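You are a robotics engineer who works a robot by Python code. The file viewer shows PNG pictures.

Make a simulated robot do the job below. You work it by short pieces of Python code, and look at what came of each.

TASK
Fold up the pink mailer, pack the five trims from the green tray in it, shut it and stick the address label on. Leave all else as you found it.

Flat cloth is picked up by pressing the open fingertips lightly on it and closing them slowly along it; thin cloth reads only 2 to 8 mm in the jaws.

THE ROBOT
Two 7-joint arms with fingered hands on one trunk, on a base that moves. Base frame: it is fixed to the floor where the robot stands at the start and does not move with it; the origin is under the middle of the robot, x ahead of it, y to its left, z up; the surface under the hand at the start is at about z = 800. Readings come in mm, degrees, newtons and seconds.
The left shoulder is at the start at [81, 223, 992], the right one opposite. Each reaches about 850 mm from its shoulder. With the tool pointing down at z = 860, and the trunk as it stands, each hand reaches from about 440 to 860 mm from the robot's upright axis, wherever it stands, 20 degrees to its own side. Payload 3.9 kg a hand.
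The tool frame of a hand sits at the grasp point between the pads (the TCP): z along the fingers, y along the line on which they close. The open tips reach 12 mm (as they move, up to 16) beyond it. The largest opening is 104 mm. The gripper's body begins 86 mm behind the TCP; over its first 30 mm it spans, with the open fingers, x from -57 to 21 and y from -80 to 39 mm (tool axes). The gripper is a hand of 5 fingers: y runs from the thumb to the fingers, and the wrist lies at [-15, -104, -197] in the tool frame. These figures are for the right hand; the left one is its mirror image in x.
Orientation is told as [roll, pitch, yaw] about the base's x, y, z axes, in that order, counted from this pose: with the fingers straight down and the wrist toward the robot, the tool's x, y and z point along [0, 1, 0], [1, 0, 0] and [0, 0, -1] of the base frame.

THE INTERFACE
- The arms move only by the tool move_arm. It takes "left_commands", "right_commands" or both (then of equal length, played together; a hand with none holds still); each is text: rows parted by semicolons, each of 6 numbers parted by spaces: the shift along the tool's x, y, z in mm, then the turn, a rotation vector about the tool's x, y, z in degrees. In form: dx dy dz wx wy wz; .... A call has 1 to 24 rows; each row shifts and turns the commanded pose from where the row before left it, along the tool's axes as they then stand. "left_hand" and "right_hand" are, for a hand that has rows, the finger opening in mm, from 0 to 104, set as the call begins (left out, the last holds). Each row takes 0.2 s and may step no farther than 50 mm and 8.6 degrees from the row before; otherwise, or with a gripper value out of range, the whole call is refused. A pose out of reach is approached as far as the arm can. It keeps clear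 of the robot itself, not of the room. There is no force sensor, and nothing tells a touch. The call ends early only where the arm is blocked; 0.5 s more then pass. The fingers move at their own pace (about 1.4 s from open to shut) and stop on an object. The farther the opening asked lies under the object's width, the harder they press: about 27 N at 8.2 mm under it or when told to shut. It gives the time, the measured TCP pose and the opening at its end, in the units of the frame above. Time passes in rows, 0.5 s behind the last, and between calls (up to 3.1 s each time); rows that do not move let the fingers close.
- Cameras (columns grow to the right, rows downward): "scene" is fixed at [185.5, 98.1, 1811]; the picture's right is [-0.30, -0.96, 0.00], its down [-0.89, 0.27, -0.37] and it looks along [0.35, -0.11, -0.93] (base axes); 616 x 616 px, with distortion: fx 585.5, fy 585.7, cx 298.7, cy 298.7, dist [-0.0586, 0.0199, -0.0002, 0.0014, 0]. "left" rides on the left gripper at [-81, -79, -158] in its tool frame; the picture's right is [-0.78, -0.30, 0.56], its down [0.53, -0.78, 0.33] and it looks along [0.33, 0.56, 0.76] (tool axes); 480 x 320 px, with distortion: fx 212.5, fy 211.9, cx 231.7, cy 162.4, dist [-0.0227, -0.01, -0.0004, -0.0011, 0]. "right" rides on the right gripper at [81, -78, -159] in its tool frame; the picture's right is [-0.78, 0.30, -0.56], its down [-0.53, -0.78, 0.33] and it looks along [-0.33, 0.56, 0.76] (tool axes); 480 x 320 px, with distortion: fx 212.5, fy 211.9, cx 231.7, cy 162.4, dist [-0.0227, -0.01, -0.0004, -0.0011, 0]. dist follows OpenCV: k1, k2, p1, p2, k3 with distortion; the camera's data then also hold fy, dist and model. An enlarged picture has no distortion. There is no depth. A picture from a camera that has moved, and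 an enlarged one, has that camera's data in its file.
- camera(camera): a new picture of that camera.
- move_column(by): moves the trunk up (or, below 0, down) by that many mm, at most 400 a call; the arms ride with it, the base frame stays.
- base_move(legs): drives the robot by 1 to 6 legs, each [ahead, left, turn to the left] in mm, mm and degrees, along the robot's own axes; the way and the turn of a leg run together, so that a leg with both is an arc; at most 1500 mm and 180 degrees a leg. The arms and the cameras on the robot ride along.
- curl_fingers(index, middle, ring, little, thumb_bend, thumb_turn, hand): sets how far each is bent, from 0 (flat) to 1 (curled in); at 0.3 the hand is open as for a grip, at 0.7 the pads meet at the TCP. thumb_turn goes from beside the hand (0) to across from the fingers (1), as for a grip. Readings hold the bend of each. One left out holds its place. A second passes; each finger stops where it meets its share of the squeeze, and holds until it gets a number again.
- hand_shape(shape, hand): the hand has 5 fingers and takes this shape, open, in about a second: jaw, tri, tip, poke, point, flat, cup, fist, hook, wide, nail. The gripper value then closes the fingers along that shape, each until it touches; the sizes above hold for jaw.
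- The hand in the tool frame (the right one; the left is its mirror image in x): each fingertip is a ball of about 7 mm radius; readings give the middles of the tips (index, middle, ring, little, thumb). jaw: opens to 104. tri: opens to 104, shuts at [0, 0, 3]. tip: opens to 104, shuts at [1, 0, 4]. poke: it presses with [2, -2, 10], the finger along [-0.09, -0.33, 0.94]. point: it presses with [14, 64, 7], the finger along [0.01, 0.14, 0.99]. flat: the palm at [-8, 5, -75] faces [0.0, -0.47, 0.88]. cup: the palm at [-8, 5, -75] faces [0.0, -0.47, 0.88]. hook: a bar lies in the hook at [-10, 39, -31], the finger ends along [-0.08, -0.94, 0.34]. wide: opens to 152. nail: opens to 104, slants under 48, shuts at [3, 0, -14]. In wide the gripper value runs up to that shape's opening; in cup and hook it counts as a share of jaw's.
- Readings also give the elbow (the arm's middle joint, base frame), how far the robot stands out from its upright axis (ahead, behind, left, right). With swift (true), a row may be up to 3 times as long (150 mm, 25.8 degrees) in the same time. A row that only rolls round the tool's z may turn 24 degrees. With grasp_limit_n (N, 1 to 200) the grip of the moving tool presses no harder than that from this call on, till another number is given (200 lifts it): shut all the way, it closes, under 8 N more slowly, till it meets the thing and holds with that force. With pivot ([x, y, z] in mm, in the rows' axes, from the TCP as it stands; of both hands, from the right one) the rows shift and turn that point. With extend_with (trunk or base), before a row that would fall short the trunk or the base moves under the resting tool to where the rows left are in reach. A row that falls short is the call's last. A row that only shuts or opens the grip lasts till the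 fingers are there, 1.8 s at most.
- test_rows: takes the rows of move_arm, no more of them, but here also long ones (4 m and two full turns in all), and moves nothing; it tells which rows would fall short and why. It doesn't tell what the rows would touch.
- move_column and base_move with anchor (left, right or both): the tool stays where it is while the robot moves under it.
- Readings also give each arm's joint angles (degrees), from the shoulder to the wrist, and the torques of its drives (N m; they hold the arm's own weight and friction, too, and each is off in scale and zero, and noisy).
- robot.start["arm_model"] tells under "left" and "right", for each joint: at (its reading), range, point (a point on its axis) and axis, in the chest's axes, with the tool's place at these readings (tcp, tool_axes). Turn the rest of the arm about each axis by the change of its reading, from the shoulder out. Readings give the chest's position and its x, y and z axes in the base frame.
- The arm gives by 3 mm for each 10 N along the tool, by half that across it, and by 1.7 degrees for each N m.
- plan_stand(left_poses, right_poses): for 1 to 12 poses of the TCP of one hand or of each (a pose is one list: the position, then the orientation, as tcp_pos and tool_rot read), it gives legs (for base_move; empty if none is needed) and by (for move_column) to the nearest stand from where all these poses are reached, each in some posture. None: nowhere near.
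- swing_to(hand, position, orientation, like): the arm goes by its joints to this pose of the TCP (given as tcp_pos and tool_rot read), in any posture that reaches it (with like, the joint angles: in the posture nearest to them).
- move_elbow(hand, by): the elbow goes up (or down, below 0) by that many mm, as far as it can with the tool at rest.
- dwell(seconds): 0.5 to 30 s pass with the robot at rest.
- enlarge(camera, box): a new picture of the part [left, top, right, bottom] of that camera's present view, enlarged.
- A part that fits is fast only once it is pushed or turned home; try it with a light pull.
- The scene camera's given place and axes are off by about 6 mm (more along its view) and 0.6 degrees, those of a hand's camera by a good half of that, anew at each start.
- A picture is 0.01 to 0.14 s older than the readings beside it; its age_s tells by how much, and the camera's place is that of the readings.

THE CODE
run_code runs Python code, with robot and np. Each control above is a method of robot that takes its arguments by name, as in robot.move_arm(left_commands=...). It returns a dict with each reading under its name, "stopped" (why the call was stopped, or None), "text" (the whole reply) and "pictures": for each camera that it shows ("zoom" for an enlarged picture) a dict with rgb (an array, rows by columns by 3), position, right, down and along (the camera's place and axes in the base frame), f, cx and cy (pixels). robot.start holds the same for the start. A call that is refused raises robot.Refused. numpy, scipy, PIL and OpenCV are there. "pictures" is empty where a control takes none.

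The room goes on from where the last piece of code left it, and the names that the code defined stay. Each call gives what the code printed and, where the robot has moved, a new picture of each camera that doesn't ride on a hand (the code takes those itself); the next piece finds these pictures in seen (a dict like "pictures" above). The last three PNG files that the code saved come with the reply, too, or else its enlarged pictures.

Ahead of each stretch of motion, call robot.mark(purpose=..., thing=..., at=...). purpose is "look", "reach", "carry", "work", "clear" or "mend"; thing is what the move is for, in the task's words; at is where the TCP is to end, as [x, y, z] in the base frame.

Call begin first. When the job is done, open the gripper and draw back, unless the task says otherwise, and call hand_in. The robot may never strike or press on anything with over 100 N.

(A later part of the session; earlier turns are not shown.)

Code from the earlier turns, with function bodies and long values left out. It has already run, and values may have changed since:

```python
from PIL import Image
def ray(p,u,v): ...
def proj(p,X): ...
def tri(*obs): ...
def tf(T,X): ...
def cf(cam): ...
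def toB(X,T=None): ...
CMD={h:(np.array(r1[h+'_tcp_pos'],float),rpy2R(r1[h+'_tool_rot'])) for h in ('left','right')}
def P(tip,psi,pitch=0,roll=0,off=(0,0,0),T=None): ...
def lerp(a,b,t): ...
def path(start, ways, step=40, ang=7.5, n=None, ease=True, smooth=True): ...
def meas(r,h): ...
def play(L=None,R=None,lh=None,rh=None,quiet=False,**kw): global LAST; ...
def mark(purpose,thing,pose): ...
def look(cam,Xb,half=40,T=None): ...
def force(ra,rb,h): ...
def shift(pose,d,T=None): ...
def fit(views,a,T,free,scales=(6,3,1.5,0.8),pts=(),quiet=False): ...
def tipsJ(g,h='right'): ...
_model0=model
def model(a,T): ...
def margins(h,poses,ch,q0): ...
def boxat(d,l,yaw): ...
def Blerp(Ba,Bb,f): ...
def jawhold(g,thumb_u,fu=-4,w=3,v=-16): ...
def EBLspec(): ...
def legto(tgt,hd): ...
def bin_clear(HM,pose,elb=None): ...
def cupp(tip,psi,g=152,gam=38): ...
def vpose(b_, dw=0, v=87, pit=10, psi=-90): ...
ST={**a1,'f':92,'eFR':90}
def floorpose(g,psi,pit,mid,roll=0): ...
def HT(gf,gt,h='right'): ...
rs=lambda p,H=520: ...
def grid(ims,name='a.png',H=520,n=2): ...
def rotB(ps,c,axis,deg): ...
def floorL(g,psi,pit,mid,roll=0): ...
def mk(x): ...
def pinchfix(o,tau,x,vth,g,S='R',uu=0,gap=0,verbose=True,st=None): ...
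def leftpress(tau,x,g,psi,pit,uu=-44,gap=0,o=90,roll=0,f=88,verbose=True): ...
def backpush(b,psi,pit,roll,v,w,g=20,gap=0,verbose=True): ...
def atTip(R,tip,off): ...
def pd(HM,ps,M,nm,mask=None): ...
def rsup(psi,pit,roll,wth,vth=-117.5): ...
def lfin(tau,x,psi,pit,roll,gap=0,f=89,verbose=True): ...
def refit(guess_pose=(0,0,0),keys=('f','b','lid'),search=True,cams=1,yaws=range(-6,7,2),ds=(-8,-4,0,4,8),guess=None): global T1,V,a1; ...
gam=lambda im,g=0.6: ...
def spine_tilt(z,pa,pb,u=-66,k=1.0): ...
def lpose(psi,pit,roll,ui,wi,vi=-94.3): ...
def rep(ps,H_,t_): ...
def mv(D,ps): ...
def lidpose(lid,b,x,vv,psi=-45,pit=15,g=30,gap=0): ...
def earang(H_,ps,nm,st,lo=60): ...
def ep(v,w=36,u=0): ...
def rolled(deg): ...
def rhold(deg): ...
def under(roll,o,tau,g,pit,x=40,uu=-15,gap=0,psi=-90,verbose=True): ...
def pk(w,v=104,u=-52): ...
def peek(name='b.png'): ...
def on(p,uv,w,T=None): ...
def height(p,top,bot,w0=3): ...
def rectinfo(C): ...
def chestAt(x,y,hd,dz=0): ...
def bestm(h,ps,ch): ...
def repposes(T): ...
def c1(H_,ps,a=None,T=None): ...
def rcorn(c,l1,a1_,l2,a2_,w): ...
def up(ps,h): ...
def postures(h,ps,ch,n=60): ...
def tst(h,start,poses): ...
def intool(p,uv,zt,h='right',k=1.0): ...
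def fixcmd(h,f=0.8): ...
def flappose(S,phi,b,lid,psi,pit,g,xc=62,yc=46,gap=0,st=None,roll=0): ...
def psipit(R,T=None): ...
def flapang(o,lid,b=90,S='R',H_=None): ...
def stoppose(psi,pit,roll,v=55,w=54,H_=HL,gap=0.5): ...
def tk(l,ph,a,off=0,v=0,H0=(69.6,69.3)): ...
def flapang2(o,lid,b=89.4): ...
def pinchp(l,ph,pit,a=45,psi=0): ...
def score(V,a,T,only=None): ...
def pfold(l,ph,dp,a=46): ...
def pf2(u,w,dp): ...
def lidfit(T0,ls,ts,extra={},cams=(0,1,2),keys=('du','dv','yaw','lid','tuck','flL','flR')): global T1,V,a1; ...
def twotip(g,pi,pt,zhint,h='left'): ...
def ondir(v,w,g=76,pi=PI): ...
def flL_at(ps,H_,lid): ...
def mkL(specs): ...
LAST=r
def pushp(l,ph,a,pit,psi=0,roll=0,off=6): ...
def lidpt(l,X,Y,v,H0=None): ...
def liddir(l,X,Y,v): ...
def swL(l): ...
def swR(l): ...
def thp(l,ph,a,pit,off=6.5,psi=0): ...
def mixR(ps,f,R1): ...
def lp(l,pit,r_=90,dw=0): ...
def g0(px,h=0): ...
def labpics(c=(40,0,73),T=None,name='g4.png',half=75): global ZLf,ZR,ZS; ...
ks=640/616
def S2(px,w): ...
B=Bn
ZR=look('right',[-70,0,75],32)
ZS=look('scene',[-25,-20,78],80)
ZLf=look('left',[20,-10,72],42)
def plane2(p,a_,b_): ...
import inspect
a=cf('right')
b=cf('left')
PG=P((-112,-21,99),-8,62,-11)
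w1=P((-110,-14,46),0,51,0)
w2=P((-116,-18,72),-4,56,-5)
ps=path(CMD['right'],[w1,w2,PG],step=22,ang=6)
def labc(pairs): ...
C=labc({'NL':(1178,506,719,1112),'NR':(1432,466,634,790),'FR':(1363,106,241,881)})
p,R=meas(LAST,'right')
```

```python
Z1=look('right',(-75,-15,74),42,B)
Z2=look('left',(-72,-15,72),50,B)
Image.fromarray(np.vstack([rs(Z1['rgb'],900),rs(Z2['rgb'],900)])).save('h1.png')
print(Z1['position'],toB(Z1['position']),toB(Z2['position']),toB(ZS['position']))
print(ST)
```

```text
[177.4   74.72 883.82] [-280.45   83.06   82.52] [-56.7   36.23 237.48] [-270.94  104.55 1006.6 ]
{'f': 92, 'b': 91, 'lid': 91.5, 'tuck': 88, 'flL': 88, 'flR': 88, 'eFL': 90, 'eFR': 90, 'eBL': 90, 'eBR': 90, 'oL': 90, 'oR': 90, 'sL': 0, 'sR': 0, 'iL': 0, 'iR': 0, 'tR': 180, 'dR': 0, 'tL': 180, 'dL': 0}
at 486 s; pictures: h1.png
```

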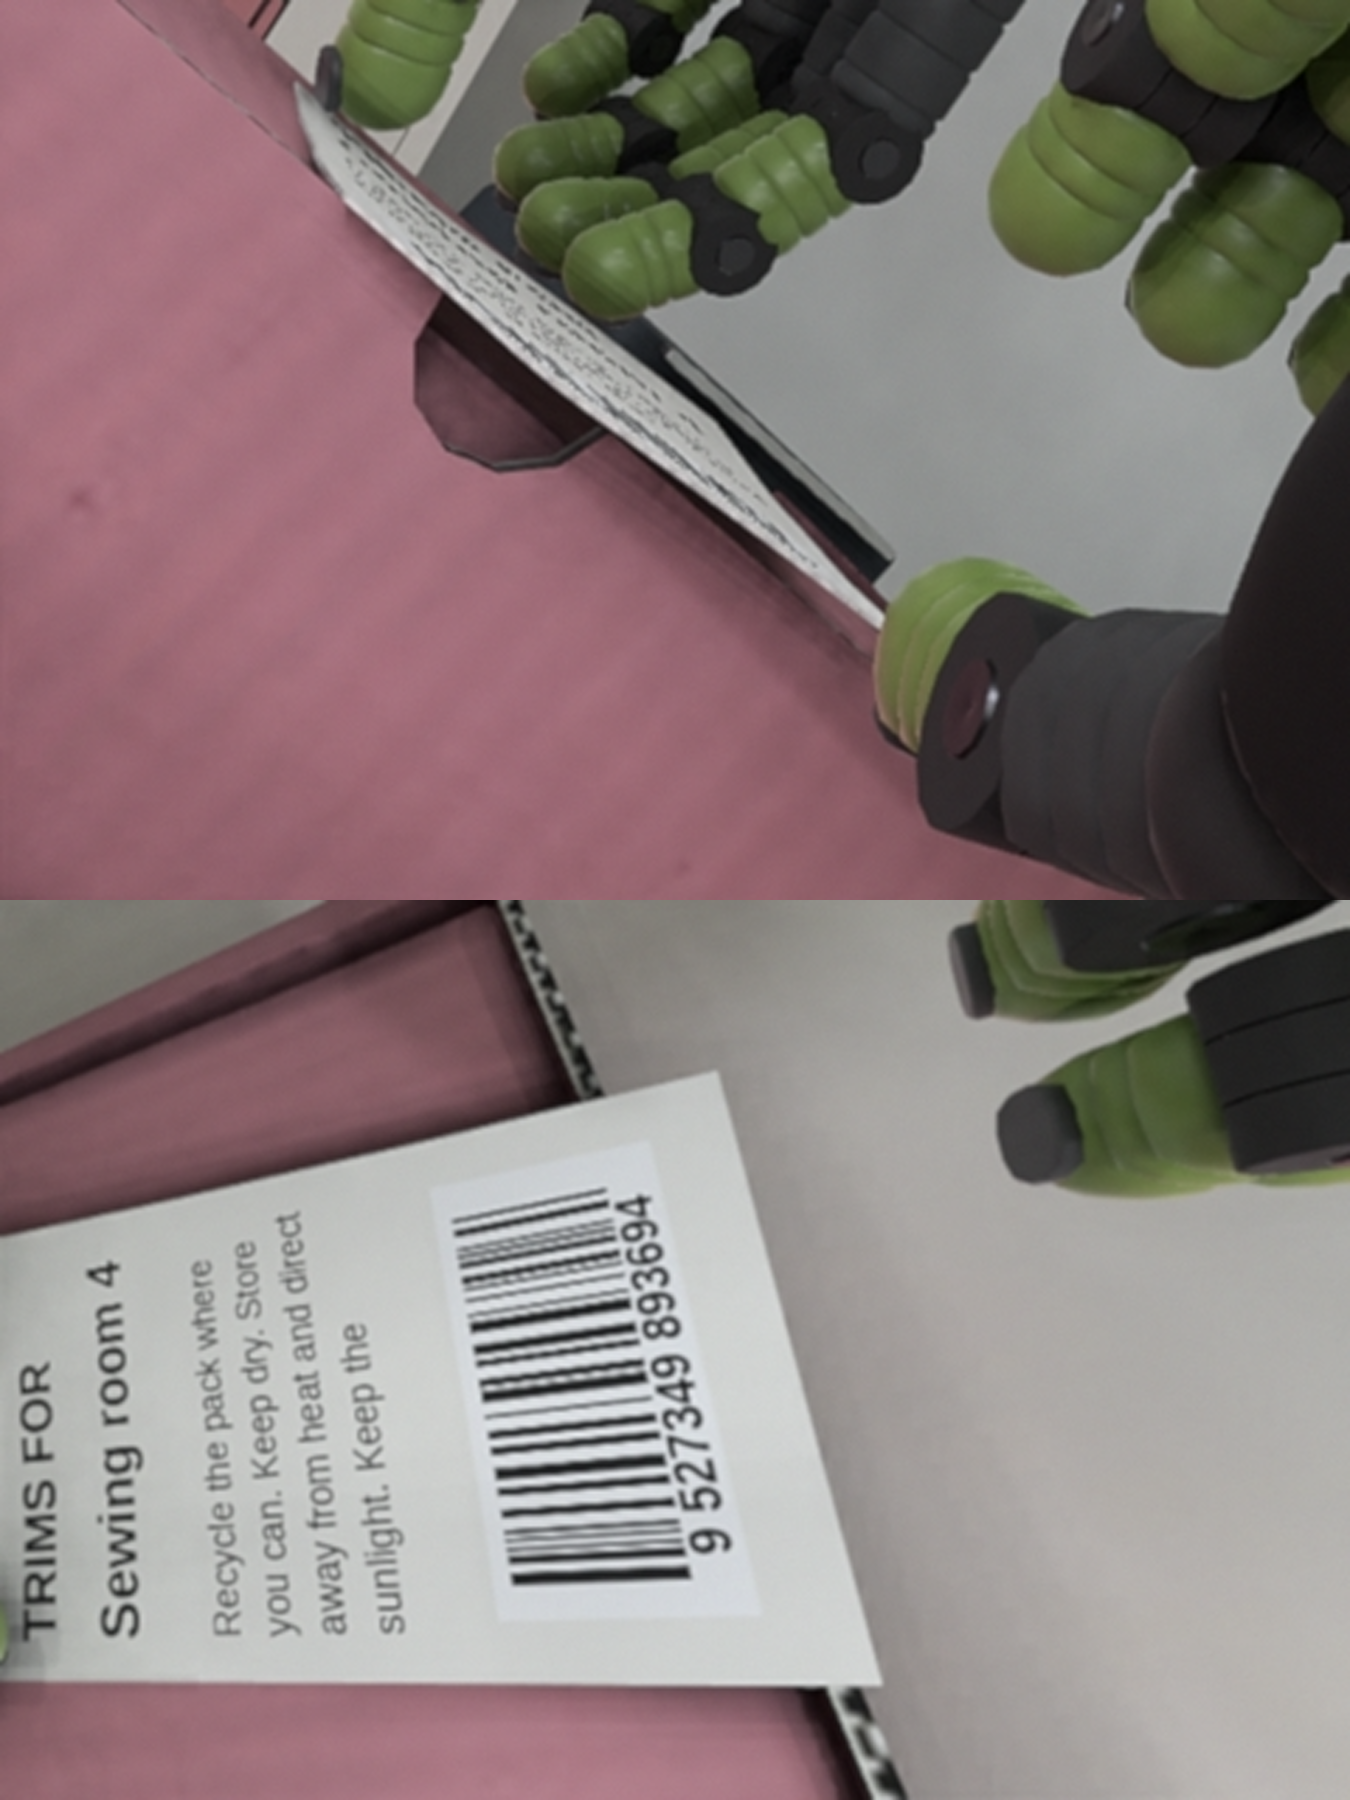

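```python
k=900/320
X,e=tri((Z1,345/k,205/k),(Z2,882/k,786/k));NL=toB(X);print('NL',NL,e)
X,e=tri((Z1,345/k,205/k),(ZS,(1178-960)/ks,506/ks));print('NL rs',toB(X),e)
def lineray(p1,a,b,obs):
    # plane through camera p1 and image line a-b, intersect with ray obs
    c,r1=ray(p1,*a);_,r2=ray(p1,*b);n=np.cross(r1,r2);c2,r=ray(*obs);t=((c-c2)@n)/(r@n);return toB(c2+t*r)
e1=(np.array([345,205])/k,np.array([880,630])/k)
print('NR',lineray(Z1,*e1,(Z2,719/k,171/k)),lineray(Z1,*e1,(ZS,(1432-960)/ks,466/ks)))
print('NL',lineray(Z1,*e1,(Z2,882/k,786/k)),lineray(Z1,*e1,(ZS,(1178-960)/ks,506/ks)))
rim=(np.array([120,2])/k,np.array([850,642])/k)
for uv in ((905,897),(862,788),(603,192),(527,3)):
    print('rim outer',lineray(Z1,*rim,(Z2,uv[0]/k,uv[1]/k)))
X,e=tri((Z1,297/k,83/k),(ZLf,241/2,(1110-640)/2));print('FL?',toB(X),e)
X,e=tri((Z1,700/k,397/k),(ZLf,241/2,(881-640)/2));print('FR',toB(X),e)
p,R=meas(LAST,'right')
for t in LAST['right_fingertips']:
    X=p+R@np.array(t);print(toB(X),proj(Z1,X)[0]*k,proj(Z2,X)[0]*k+[0,900])
p,R=meas(LAST,'left')
for t in LAST['left_fingertips']:
    X=p+R@np.array(t);print('L',toB(X),proj(Z1,X)[0]*k)
```

```text
NL [-70.7   23.95  70.16] [0.0, 0.0]
NL rs [-72.31  24.47  70.26] [0.1, 0.1]
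NR [-81.26 -50.86  74.38] [-82.99 -50.26  74.48]
NL [-70.69  23.99  70.16] [-72.29  24.56  70.25]
rim outer [-68.59  34.68  70.41]
rim outer [-68.93  23.99  70.44]
rim outer [-68.78 -55.68  70.49]
rim outer [-69.46 -91.59  70.56]
FL? [41.61  8.7  71.39] [0.0, 0.0]
FR [ 30.67 -63.1   77.15] [1.4, 1.4]
[-100.76  -13.64  110.35] [1047.5   222.57] [1148.33 1125.46]
[-102.97  -29.5   113.91] [1191.1   312.04] [1088.46  948.79]
[-107.96  -45.48  119.51] [1358.61  390.11] [1076.79  752.33]
[-120.19  -56.68  129.31] [1571.36  424.69] [1222.97  497.91]
[-122.13  -24.82   77.32] [970.86 682.53] [1290.32 1103.49]
L [ 44.75 -44.26  80.26] [608.45 277.67]
L [ 61.09 -38.46  79.64] [550.55 229.07]
L [ 78.33 -35.16  83.32] [525.94 172.78]
L [ 92.8  -33.96  95.75] [554.18  93.69]
L [38.31  1.56 79.36] [383.18  80.3 ]
at 486 s; pictures: none, as the robot has not moved
```

```python
g=18
th=tipsJ(g)[4];print(th,tipsJ(g)[:2])
S1=P((-79,-33,62),-8,62,-3,off=th)
w1=P((-103,-30,62),-8,62,-6,off=th)
ps=path(CMD['right'],[w1,S1],step=14,ang=6)
print(len(ps),tst('right',CMD['right'],ps),toB(S1[0]))
mark('mend','address label',S1)
r=play(R=ps,rh=g)
Z1=look('right',(-72,-25,74),36,B)
Z2=look('left',(-72,-25,72),50,B)
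Image.fromarray(np.vstack([rs(Z1['rgb'],800),rs(Z2['rgb'],800)])).save('h1.png')
```

```text
[  0.   -17.     2.83] [[  6.    16.     3.83]
 [-11.    16.     4.  ]]
5 every row is in reach [-73.45 -32.92  78.31]
t 487.7 stopped None
  right tcpB [-71.8  -32.08  77.6 ] err [ 1.65  0.84 -0.71] [-0.15  0.06 -0.29] gap 17.0 idx [-59.73 -27.41  89.28] mid [-62.33 -43.99  90.08] thb [-76.91 -32.32  61.61] 
    q [29.3, 1.9, -91.3, 92.2, -71.2, -92.0, 86.9] tq [9.17, -6.07, 3.33, 5.94, -1.28, -0.02, 0.02]
at 488 s; pictures: scene, h1.png
```

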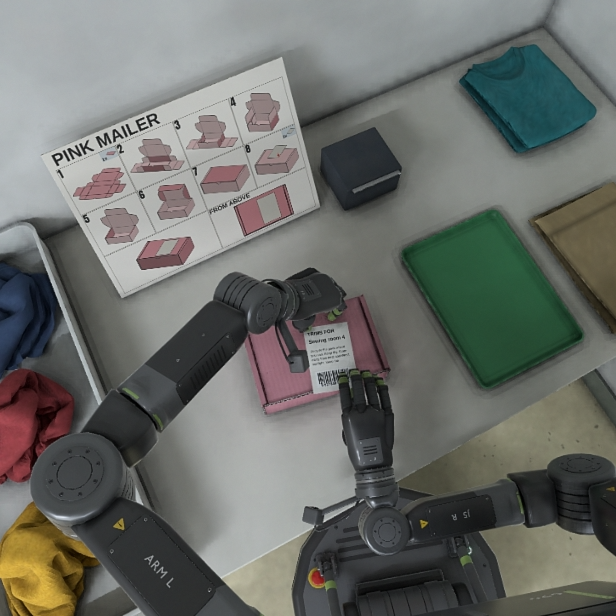

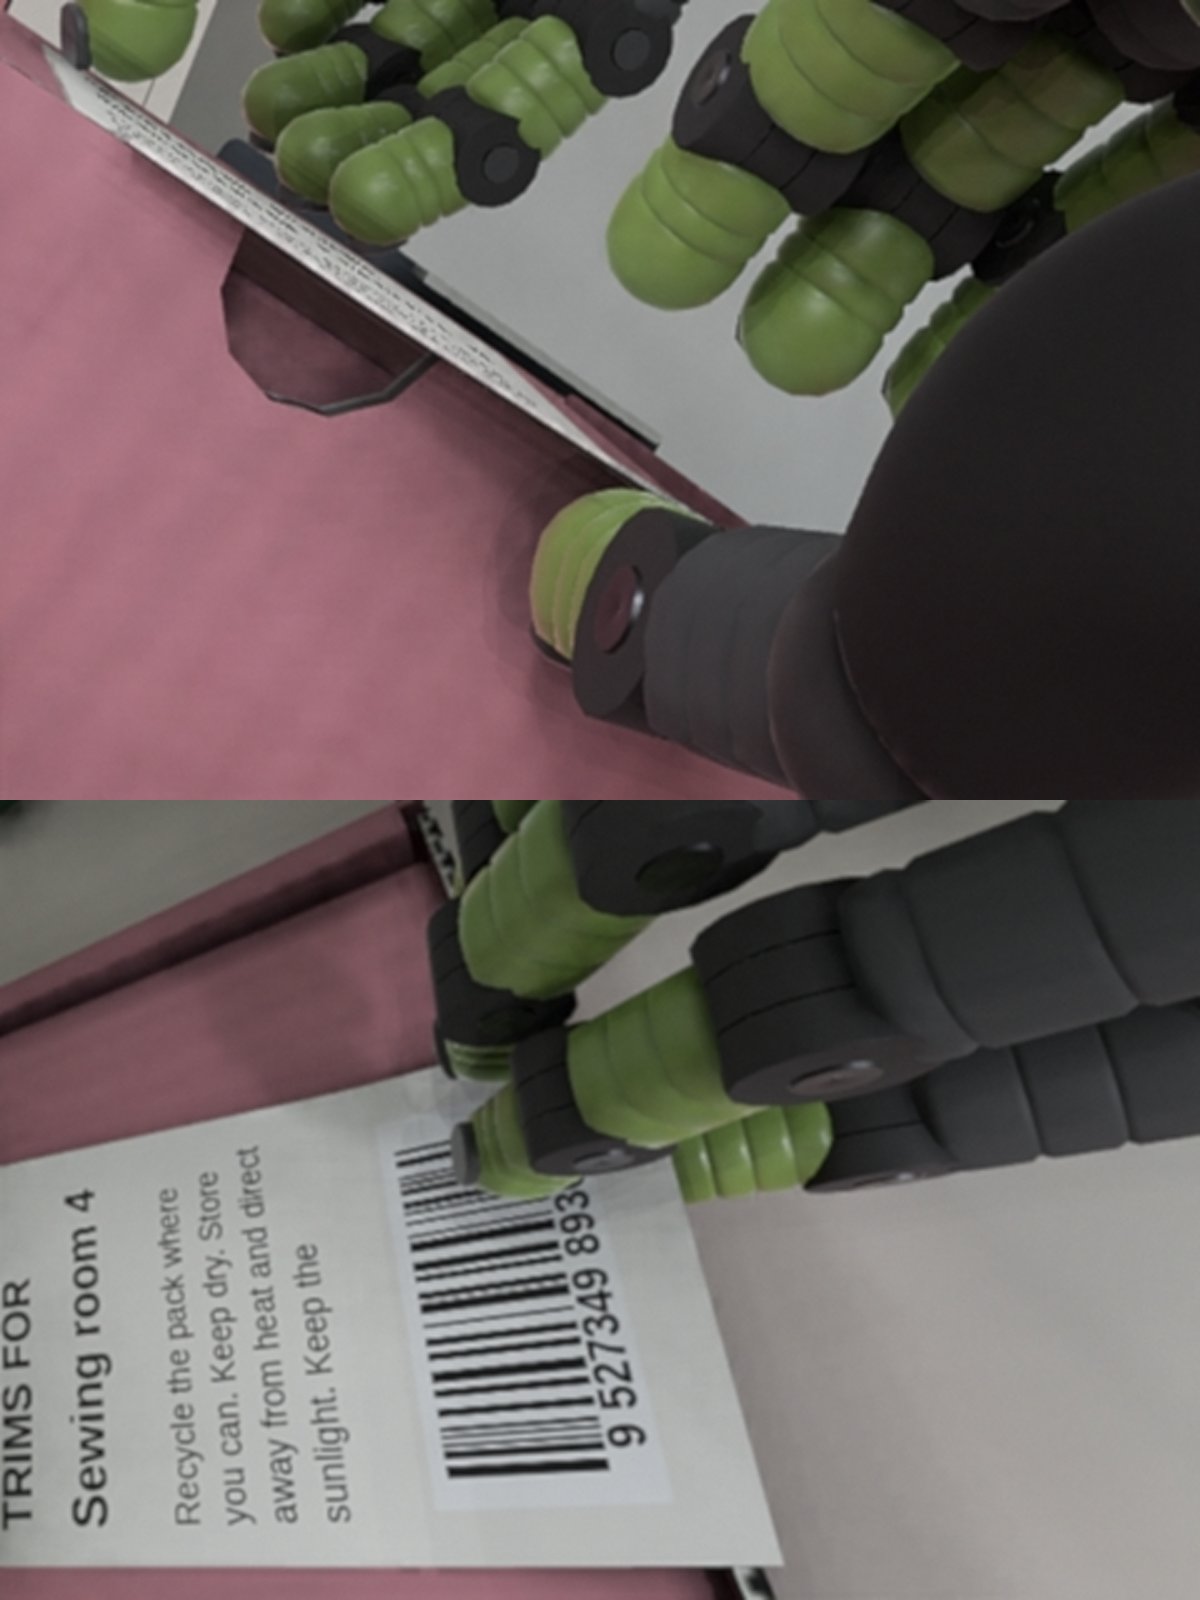

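```python
ws=[P(x,-8,62,-3,off=th) for x in ((-79,-33,69),(-78.5,-33,76),(-76,-33,80.5),(-72,-33.3,82),(-69,-33.6,82))]
mark('mend','address label',ws[-1])
r=play(R=ws)
Z1=look('right',(-62,-25,84),40,B)
Z2=look('left',(-50,-25,80),60,B)
Image.fromarray(np.vstack([rs(Z1['rgb'],800),rs(Z2['rgb'],800)])).save('h1.png')
```

```text
t 489.2 stopped None
  right tcpB [-65.18 -34.82  96.8 ] err [-1.73 -1.3  -1.51] [-0.14  0.26 -0.39] gap 17.0 idx [-53.06 -30.18 108.44] mid [-55.69 -46.75 109.24] thb [-70.34 -35.05  80.83] 
    q [31.3, 2.2, -90.4, 95.0, -69.2, -92.0, 84.4] tq [9.72, -5.07, 3.53, 5.78, -1.29, 0.1, 0.03]
at 489 s; pictures: scene, h1.png
```

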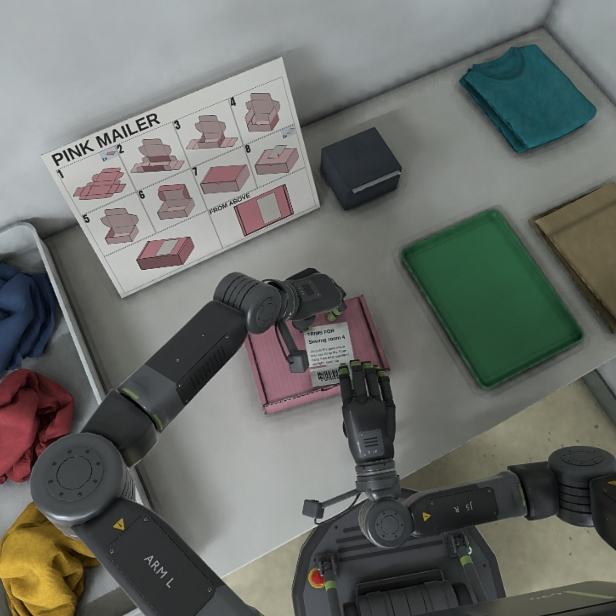

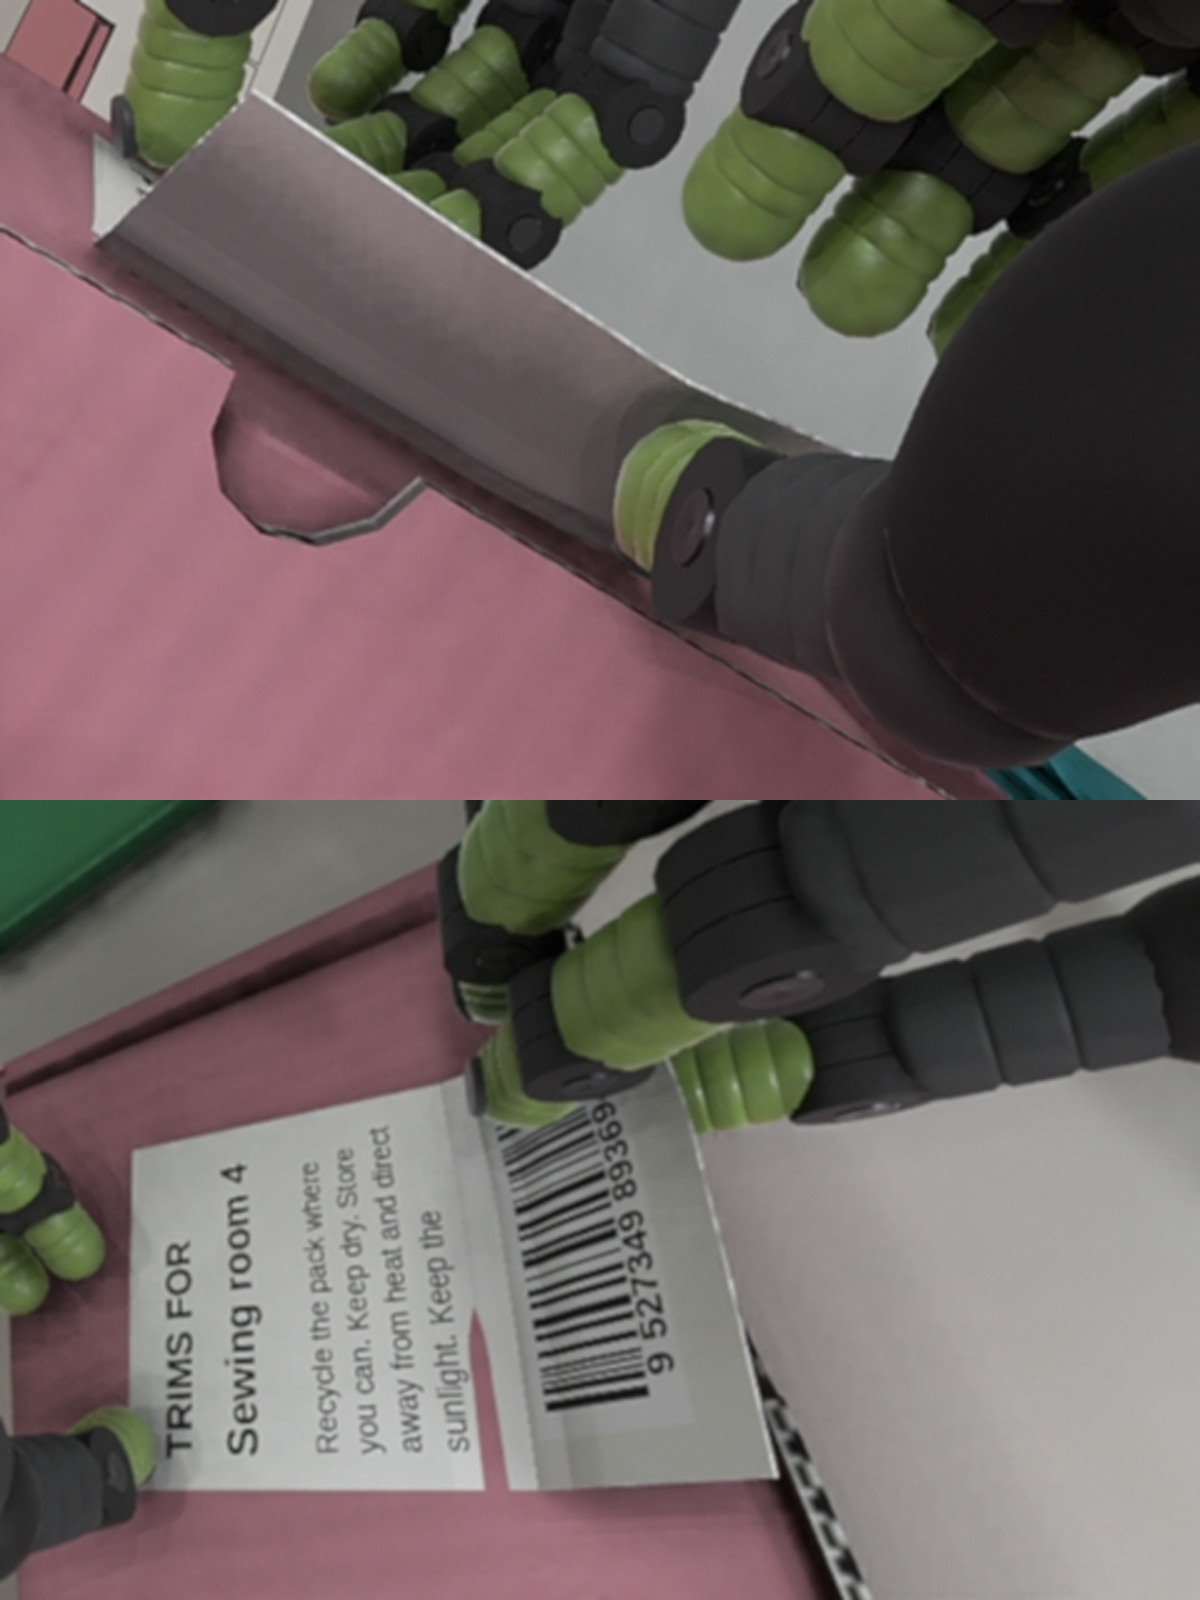

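```python
k=2.5
X,e=tri((Z1,252/k,92/k),(Z2,780/k,678/k));NL=toB(X);print('NL',NL,e)
X,e=tri((Z1,97/k,243/k),(Z2,545/k,688/k));print('H1 L',toB(X),e)
e1=(np.array([252,92])/k,np.array([640,350])/k)
for uv in ((700,340),(668,260)): print('edge',lineray(Z1,*e1,(Z2,uv[0]/k,uv[1]/k)))
X,e=tri((Z1,93/k,137/k),(Z2,128/k,690/k));print('FL',toB(X),e)
print(LAST['right_fingertips'],LAST['left_tcp_pos'],LAST['left_joint torques'])
labpics((-25,-20,80),B,'h1.png',80)
```

```text
NL [-62.31  22.27  89.86] [0.7, 0.7]
H1 L [-33.04  17.51  67.57] [0.8, 0.8]
edge [-69.28 -23.9   90.57]
edge [-69.73 -37.53  90.75]
FL [42.93  7.42 69.45] [0.6, 0.6]
[[5.7, 15.9, 4.3], [-11.1, 15.7, 4.2], [-27.2, 16.1, -0.3], [-41.8, 19.1, -12.2], [-0.1, -16.5, 3.1]] [502.8, -31.9, 883.0] [6.78, 1.97, 0.89, -1.09, -0.34, -0.84, -0.23]
at 489 s; pictures: h1.png
```

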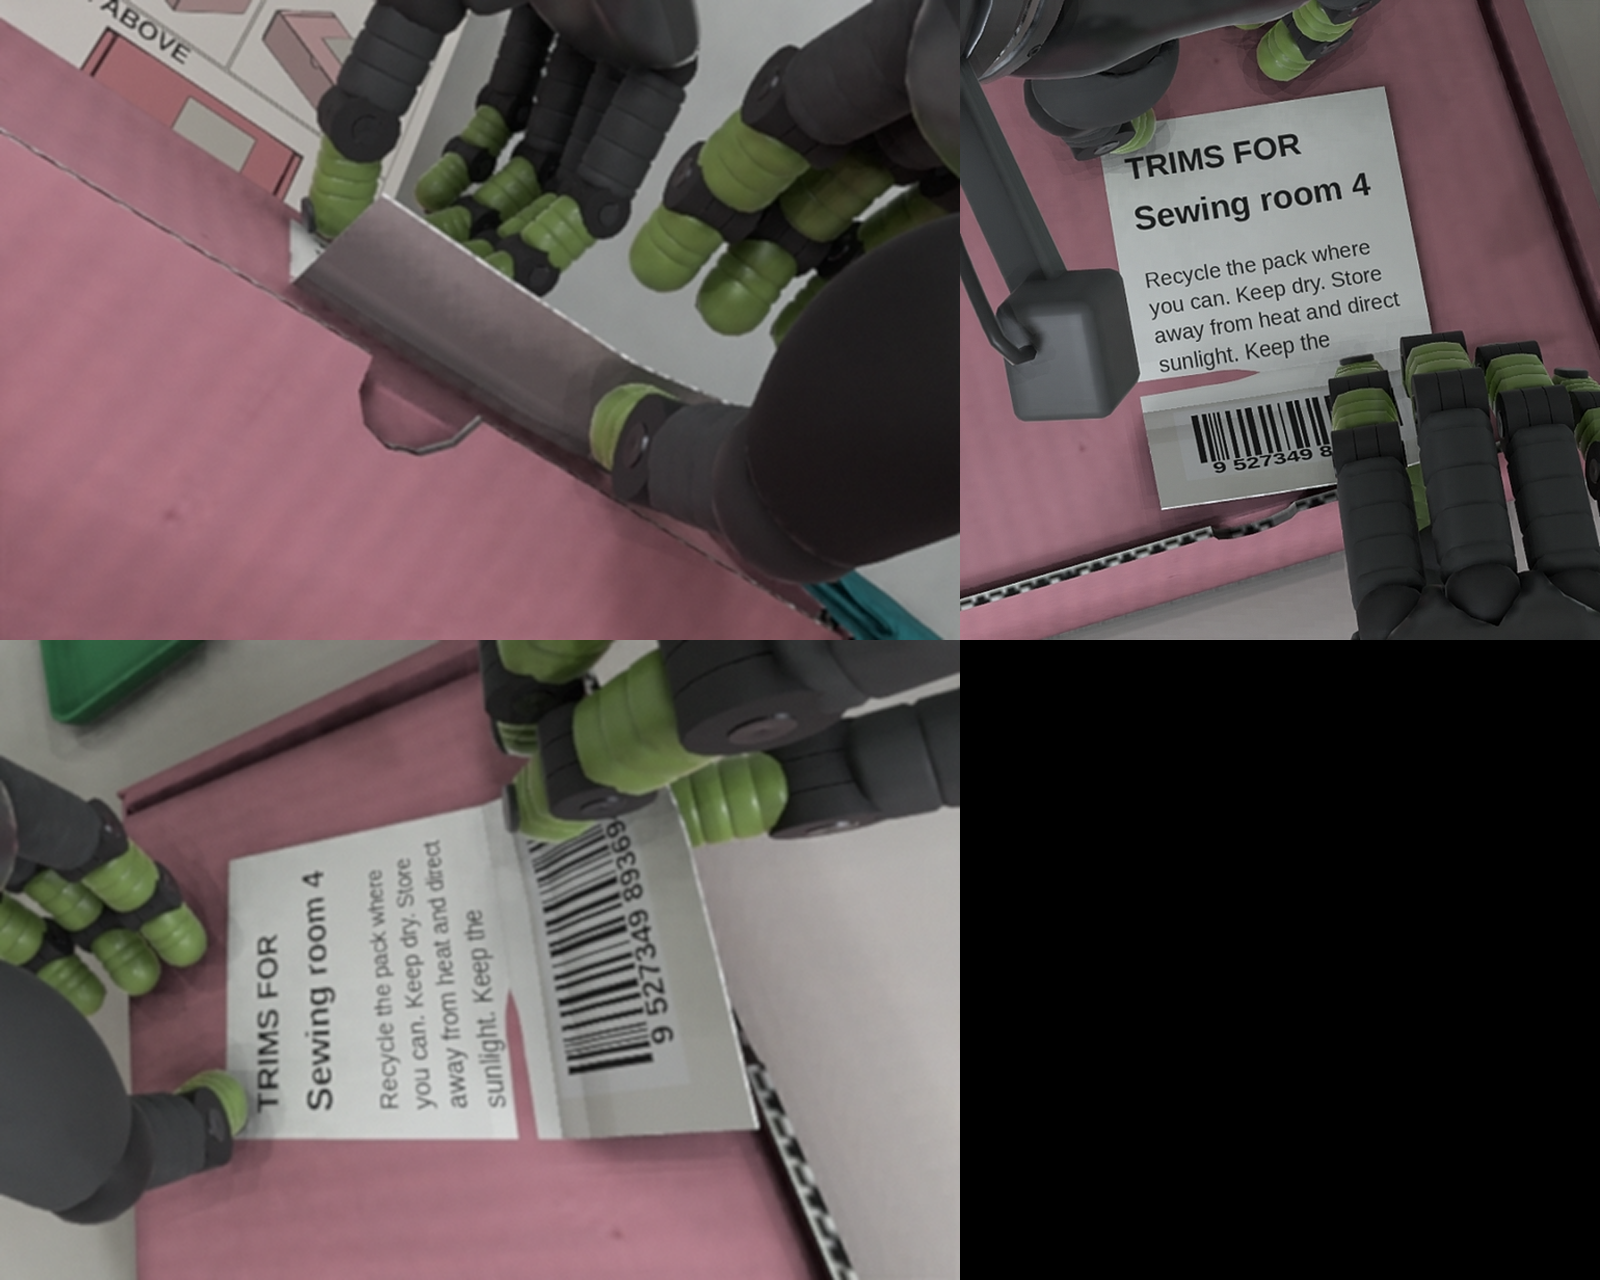

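```python
a1=P((-66,-33.6,81.5),-8,62,-3,off=th);a2=P((-63.5,-33.6,81),-8,62,-3,off=th)
G1=P((-62.5,-33.6,82.5),-8,62,-2,off=tipsJ(0)[4])
mark('mend','address label',G1)
r=play(R=[a1,a2],quiet=True)
r=play(R=[lerp(a2,G1,0.55),G1,G1,G1],rh=0,grasp_limit_n=10)
print(r['right_fingertips'])
Z1=look('right',(-52,-25,84),44,B)
Z2=look('left',(-40,-25,80),60,B)
Image.fromarray(np.vstack([rs(Z1['rgb'],800),rs(Z2['rgb'],800)])).save('h1.png')
```

```text
t 491.2 stopped None
  right tcpB [-62.99 -33.8   87.9 ] err [-1.62 -0.33 -3.07] [-0.03 -0.06 -0.08] gap 0.0 idx [-56.9  -27.75  89.1 ] mid [-57.37 -45.94  92.82] thb [-63.98 -34.21  80.82] 
    q [30.8, 2.1, -90.4, 93.3, -69.8, -91.6, 86.8] tq [10.49, -6.1, 3.63, 6.38, -1.66, 0.32, 0.15]
[[6.8, 3.7, 3.9], [-11.4, 7.4, 4.3], [-26.6, 0.3, 0.0], [-42.9, 3.2, -12.2], [-0.3, -6.7, 2.5]]
at 491 s; pictures: scene, h1.png
```

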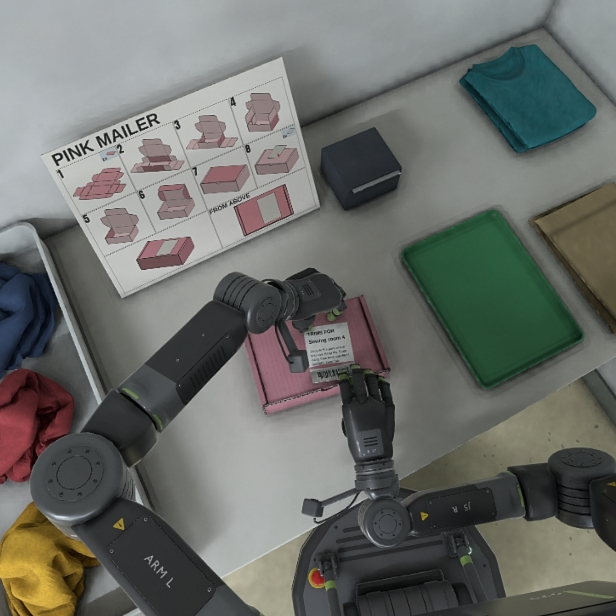

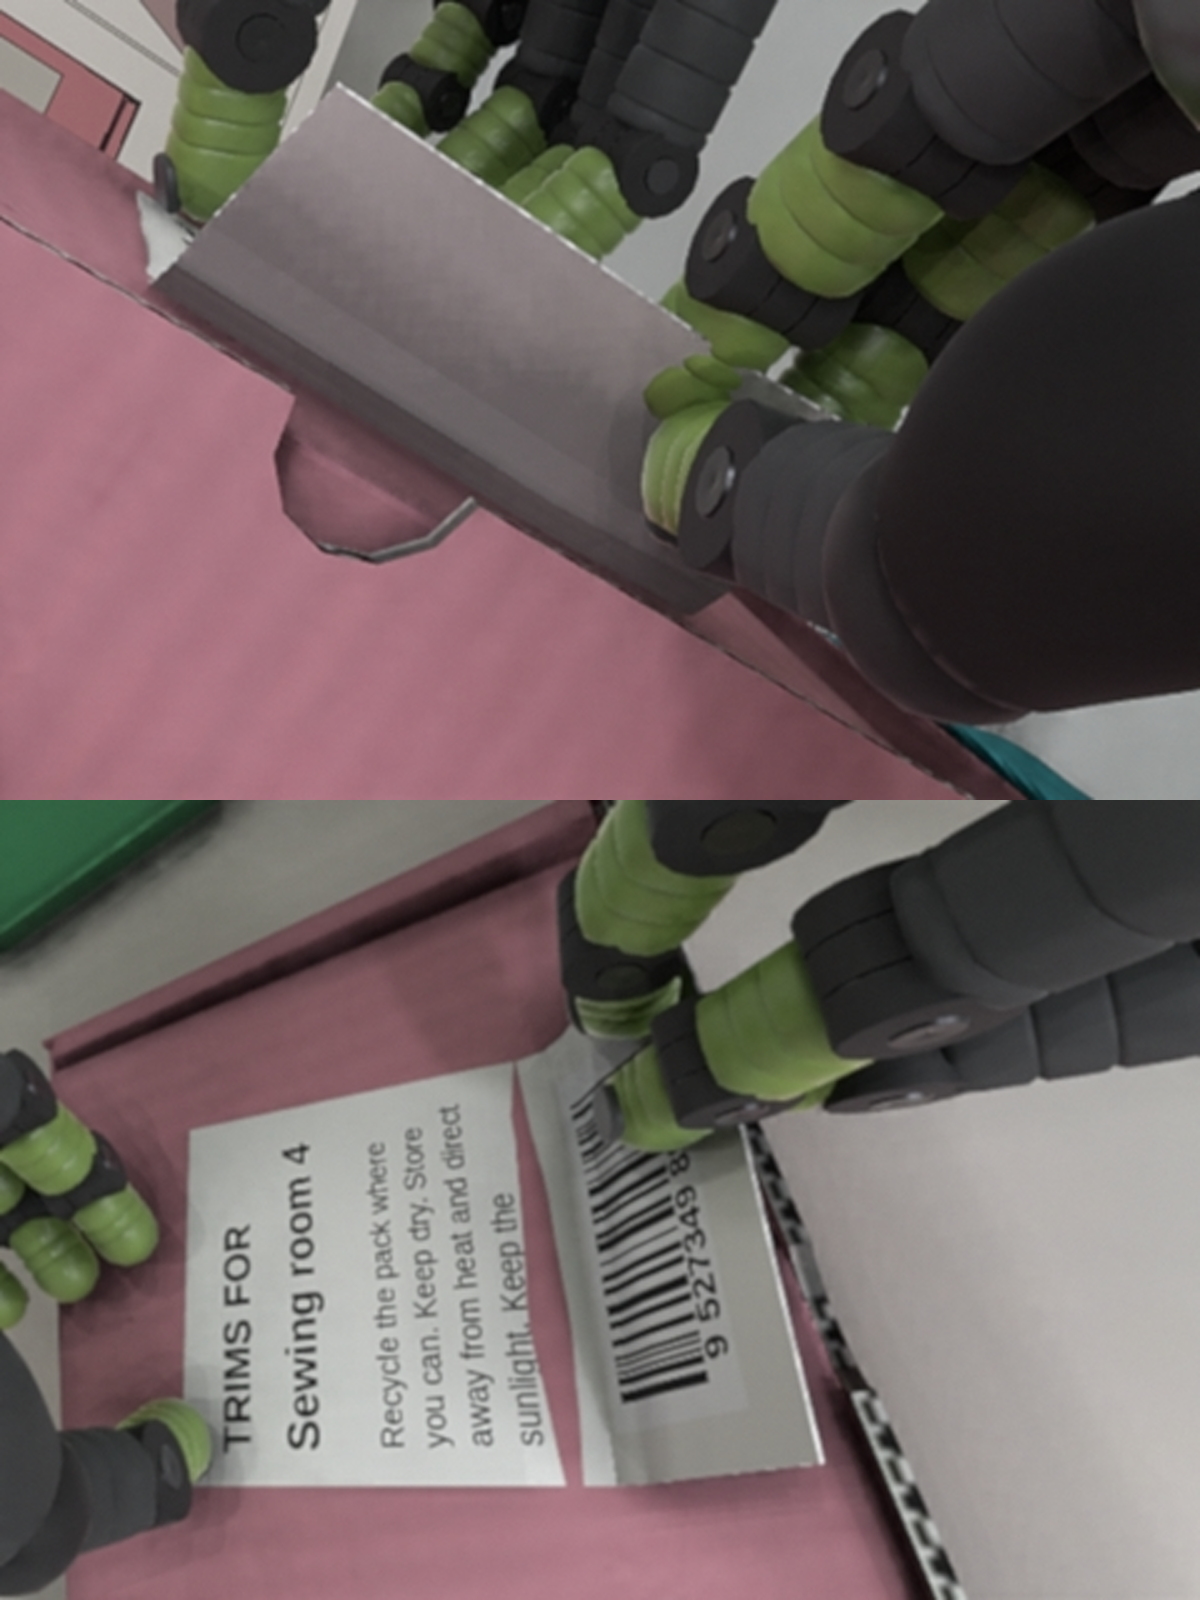

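```python
r0=LAST
G2=shift(G1,(1,0,9))
mark('mend','address label',G2)
r=play(R=[lerp(G1,G2,0.35),lerp(G1,G2,0.75),G2])
print(r['right_fingertips'],force(r0,r,'right'))
Z1=look('right',(-45,-25,84),50,B)
Z2=look('left',(-40,-25,80),60,B)
Image.fromarray(np.vstack([rs(Z1['rgb'],800),rs(Z2['rgb'],800)])).save('h1.png')
```

```text
t 492.4 stopped None
  right tcpB [-59.87 -35.17  97.1 ] err [ 0.49 -1.71 -2.87] [-0.1   0.14 -0.15] gap 0.0 idx [-54.27 -30.5   97.35] mid [-54.12 -47.08 100.71] thb [-61.25 -36.37  89.39] 
    q [31.3, 2.2, -89.7, 94.5, -69.2, -91.2, 85.5] tq [12.62, -8.25, 4.19, 8.77, -3.24, 0.15, 0.12]
[[5.4, 2.7, 4.1], [-11.1, 6.3, 5.0], [-26.6, 0.3, 0.0], [-41.7, 2.0, -11.9], [-1.1, -7.4, 2.6]] [ 3.15  0.7  -7.22]
at 492 s; pictures: scene, h1.png
```

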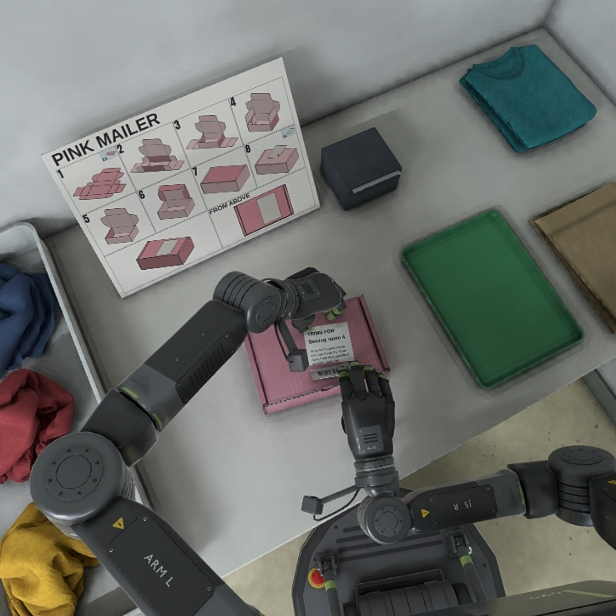

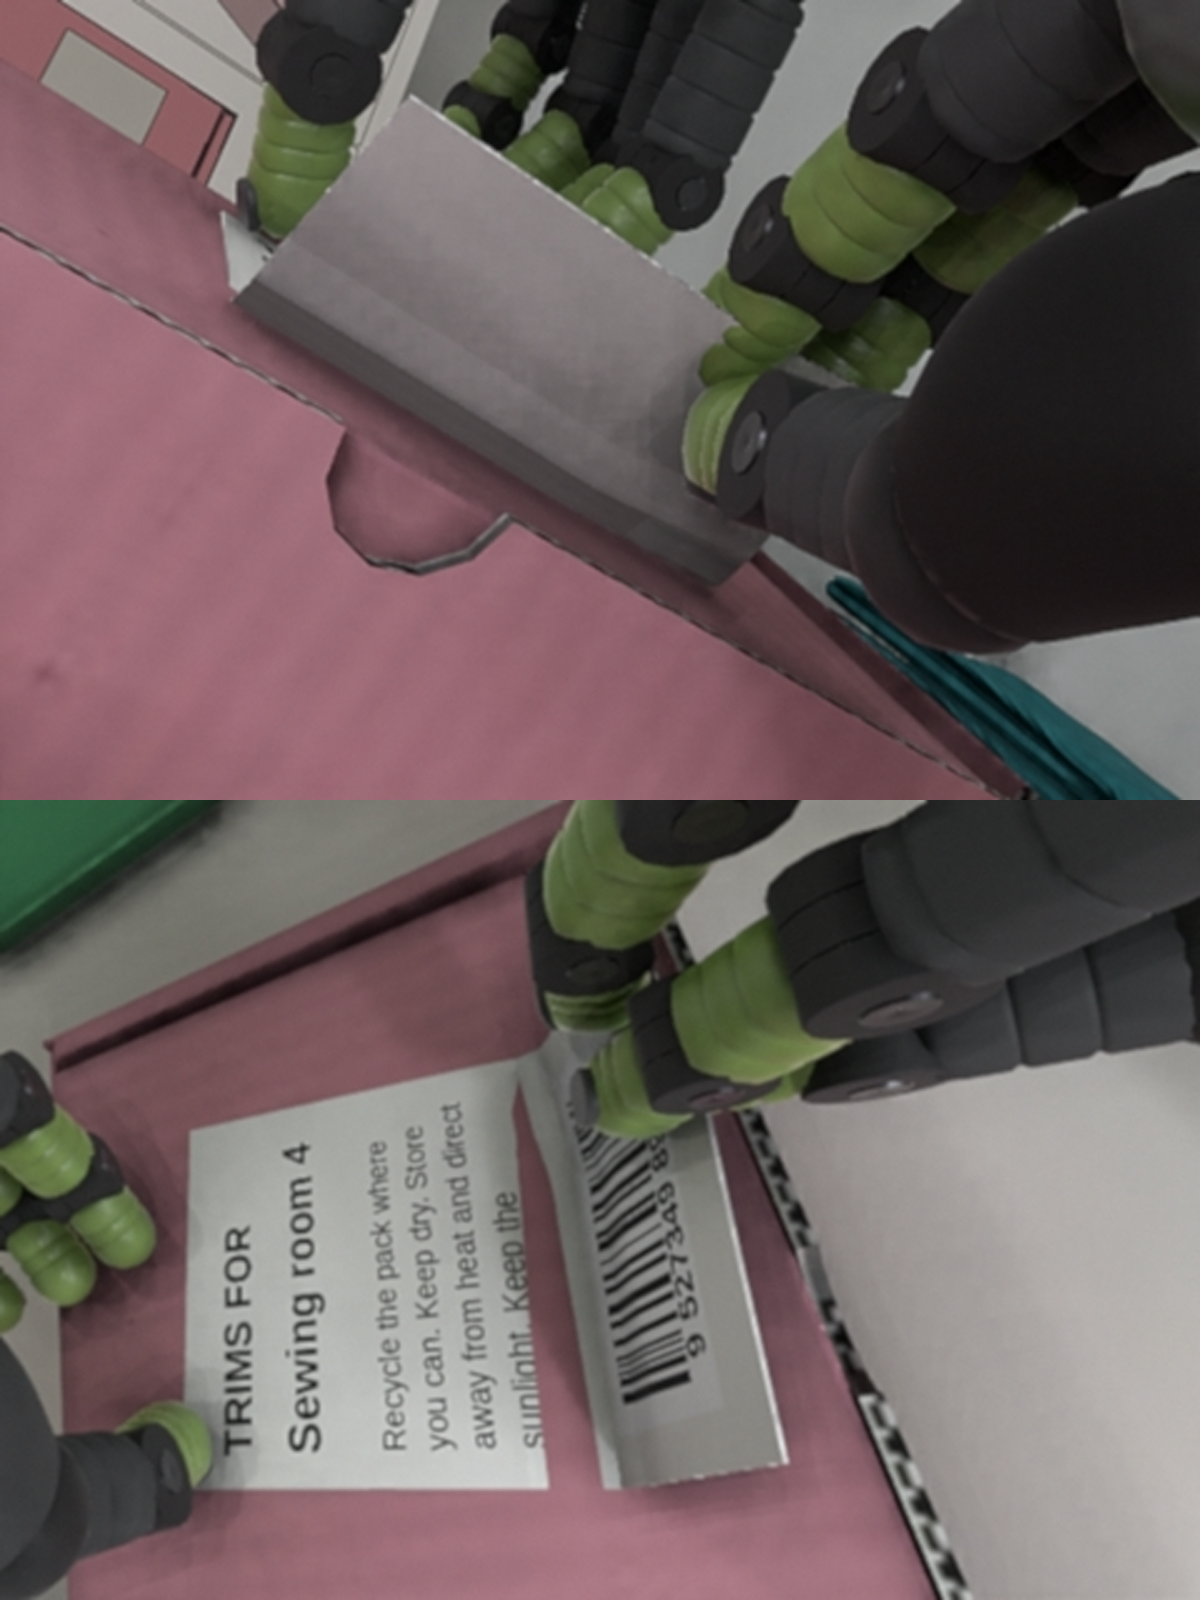

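```python
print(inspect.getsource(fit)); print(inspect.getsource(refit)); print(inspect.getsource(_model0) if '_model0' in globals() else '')
labpics((-10,-20,75),B,'h1.png',70)
Z3=look('right',(-25,10,72),26,B);Z4=look('scene',(0,0,60),150,B)
Image.fromarray(np.hstack([rs(Z3['rgb'],700),rs(Z4['rgb'],700)])).save('h2.png')
print(LAST['left_tcp_pos'],LAST['left_joint torques'],LAST['left_fingertips'])
```

```text
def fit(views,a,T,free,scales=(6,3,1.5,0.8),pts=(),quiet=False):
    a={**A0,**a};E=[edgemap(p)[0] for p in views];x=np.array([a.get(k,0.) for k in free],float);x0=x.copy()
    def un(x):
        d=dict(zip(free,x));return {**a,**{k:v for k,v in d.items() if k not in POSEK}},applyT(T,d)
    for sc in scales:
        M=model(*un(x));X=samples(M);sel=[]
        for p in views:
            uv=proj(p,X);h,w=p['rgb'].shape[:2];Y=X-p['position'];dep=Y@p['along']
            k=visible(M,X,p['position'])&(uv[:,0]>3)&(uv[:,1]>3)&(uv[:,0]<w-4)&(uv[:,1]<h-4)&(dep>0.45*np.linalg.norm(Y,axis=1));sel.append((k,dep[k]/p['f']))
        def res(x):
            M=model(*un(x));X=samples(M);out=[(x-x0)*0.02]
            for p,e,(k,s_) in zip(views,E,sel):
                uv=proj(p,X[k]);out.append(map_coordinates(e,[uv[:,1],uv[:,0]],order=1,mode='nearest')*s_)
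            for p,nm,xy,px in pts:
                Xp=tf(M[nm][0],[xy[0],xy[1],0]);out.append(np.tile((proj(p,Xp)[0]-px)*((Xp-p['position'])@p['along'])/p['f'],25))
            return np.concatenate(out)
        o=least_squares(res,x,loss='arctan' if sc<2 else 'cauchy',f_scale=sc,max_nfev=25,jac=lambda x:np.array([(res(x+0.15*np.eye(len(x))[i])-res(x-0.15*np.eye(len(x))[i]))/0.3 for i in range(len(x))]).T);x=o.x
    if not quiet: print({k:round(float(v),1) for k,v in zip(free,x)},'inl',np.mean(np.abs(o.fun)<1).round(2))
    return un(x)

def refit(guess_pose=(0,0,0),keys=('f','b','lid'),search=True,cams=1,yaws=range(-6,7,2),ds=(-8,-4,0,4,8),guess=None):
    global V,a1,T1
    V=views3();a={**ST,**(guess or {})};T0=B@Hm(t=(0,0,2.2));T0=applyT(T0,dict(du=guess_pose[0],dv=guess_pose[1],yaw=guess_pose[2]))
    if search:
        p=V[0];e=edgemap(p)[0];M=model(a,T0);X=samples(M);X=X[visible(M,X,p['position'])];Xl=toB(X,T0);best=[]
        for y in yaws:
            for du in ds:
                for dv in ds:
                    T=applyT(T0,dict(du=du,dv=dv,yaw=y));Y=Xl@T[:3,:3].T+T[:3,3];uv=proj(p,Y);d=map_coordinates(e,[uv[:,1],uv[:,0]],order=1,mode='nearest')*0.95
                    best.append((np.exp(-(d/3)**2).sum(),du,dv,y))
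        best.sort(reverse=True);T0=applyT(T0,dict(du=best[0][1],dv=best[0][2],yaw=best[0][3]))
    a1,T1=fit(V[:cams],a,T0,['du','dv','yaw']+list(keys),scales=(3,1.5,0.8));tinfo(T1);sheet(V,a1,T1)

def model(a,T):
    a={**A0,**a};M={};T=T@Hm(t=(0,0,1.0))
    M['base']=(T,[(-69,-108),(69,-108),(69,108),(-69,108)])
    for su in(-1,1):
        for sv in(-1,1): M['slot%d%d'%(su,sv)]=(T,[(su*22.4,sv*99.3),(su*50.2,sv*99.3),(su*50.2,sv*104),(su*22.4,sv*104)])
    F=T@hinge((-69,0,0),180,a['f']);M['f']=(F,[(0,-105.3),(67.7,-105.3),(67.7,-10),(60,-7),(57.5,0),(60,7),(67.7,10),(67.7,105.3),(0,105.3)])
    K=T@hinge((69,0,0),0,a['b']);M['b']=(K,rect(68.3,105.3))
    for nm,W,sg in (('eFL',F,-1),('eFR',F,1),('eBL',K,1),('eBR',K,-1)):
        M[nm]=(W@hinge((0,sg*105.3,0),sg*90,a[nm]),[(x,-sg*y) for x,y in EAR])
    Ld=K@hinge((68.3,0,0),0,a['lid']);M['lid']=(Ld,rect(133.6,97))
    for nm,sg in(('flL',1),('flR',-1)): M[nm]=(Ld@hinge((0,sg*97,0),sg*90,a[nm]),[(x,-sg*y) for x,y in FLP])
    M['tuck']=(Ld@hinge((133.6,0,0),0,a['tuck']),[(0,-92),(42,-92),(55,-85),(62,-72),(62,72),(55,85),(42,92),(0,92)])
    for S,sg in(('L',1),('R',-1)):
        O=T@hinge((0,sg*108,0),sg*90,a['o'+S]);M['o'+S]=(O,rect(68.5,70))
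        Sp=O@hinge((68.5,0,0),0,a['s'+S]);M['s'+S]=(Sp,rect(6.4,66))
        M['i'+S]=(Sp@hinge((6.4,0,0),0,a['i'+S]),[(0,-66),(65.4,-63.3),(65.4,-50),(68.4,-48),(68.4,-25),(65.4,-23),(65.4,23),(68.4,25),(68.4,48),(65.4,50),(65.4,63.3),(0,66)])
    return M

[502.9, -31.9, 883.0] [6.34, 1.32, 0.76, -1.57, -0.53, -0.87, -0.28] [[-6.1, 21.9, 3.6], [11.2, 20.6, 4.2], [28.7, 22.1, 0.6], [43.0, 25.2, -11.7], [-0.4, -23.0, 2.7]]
at 492 s; pictures: h1.png, h2.png
```

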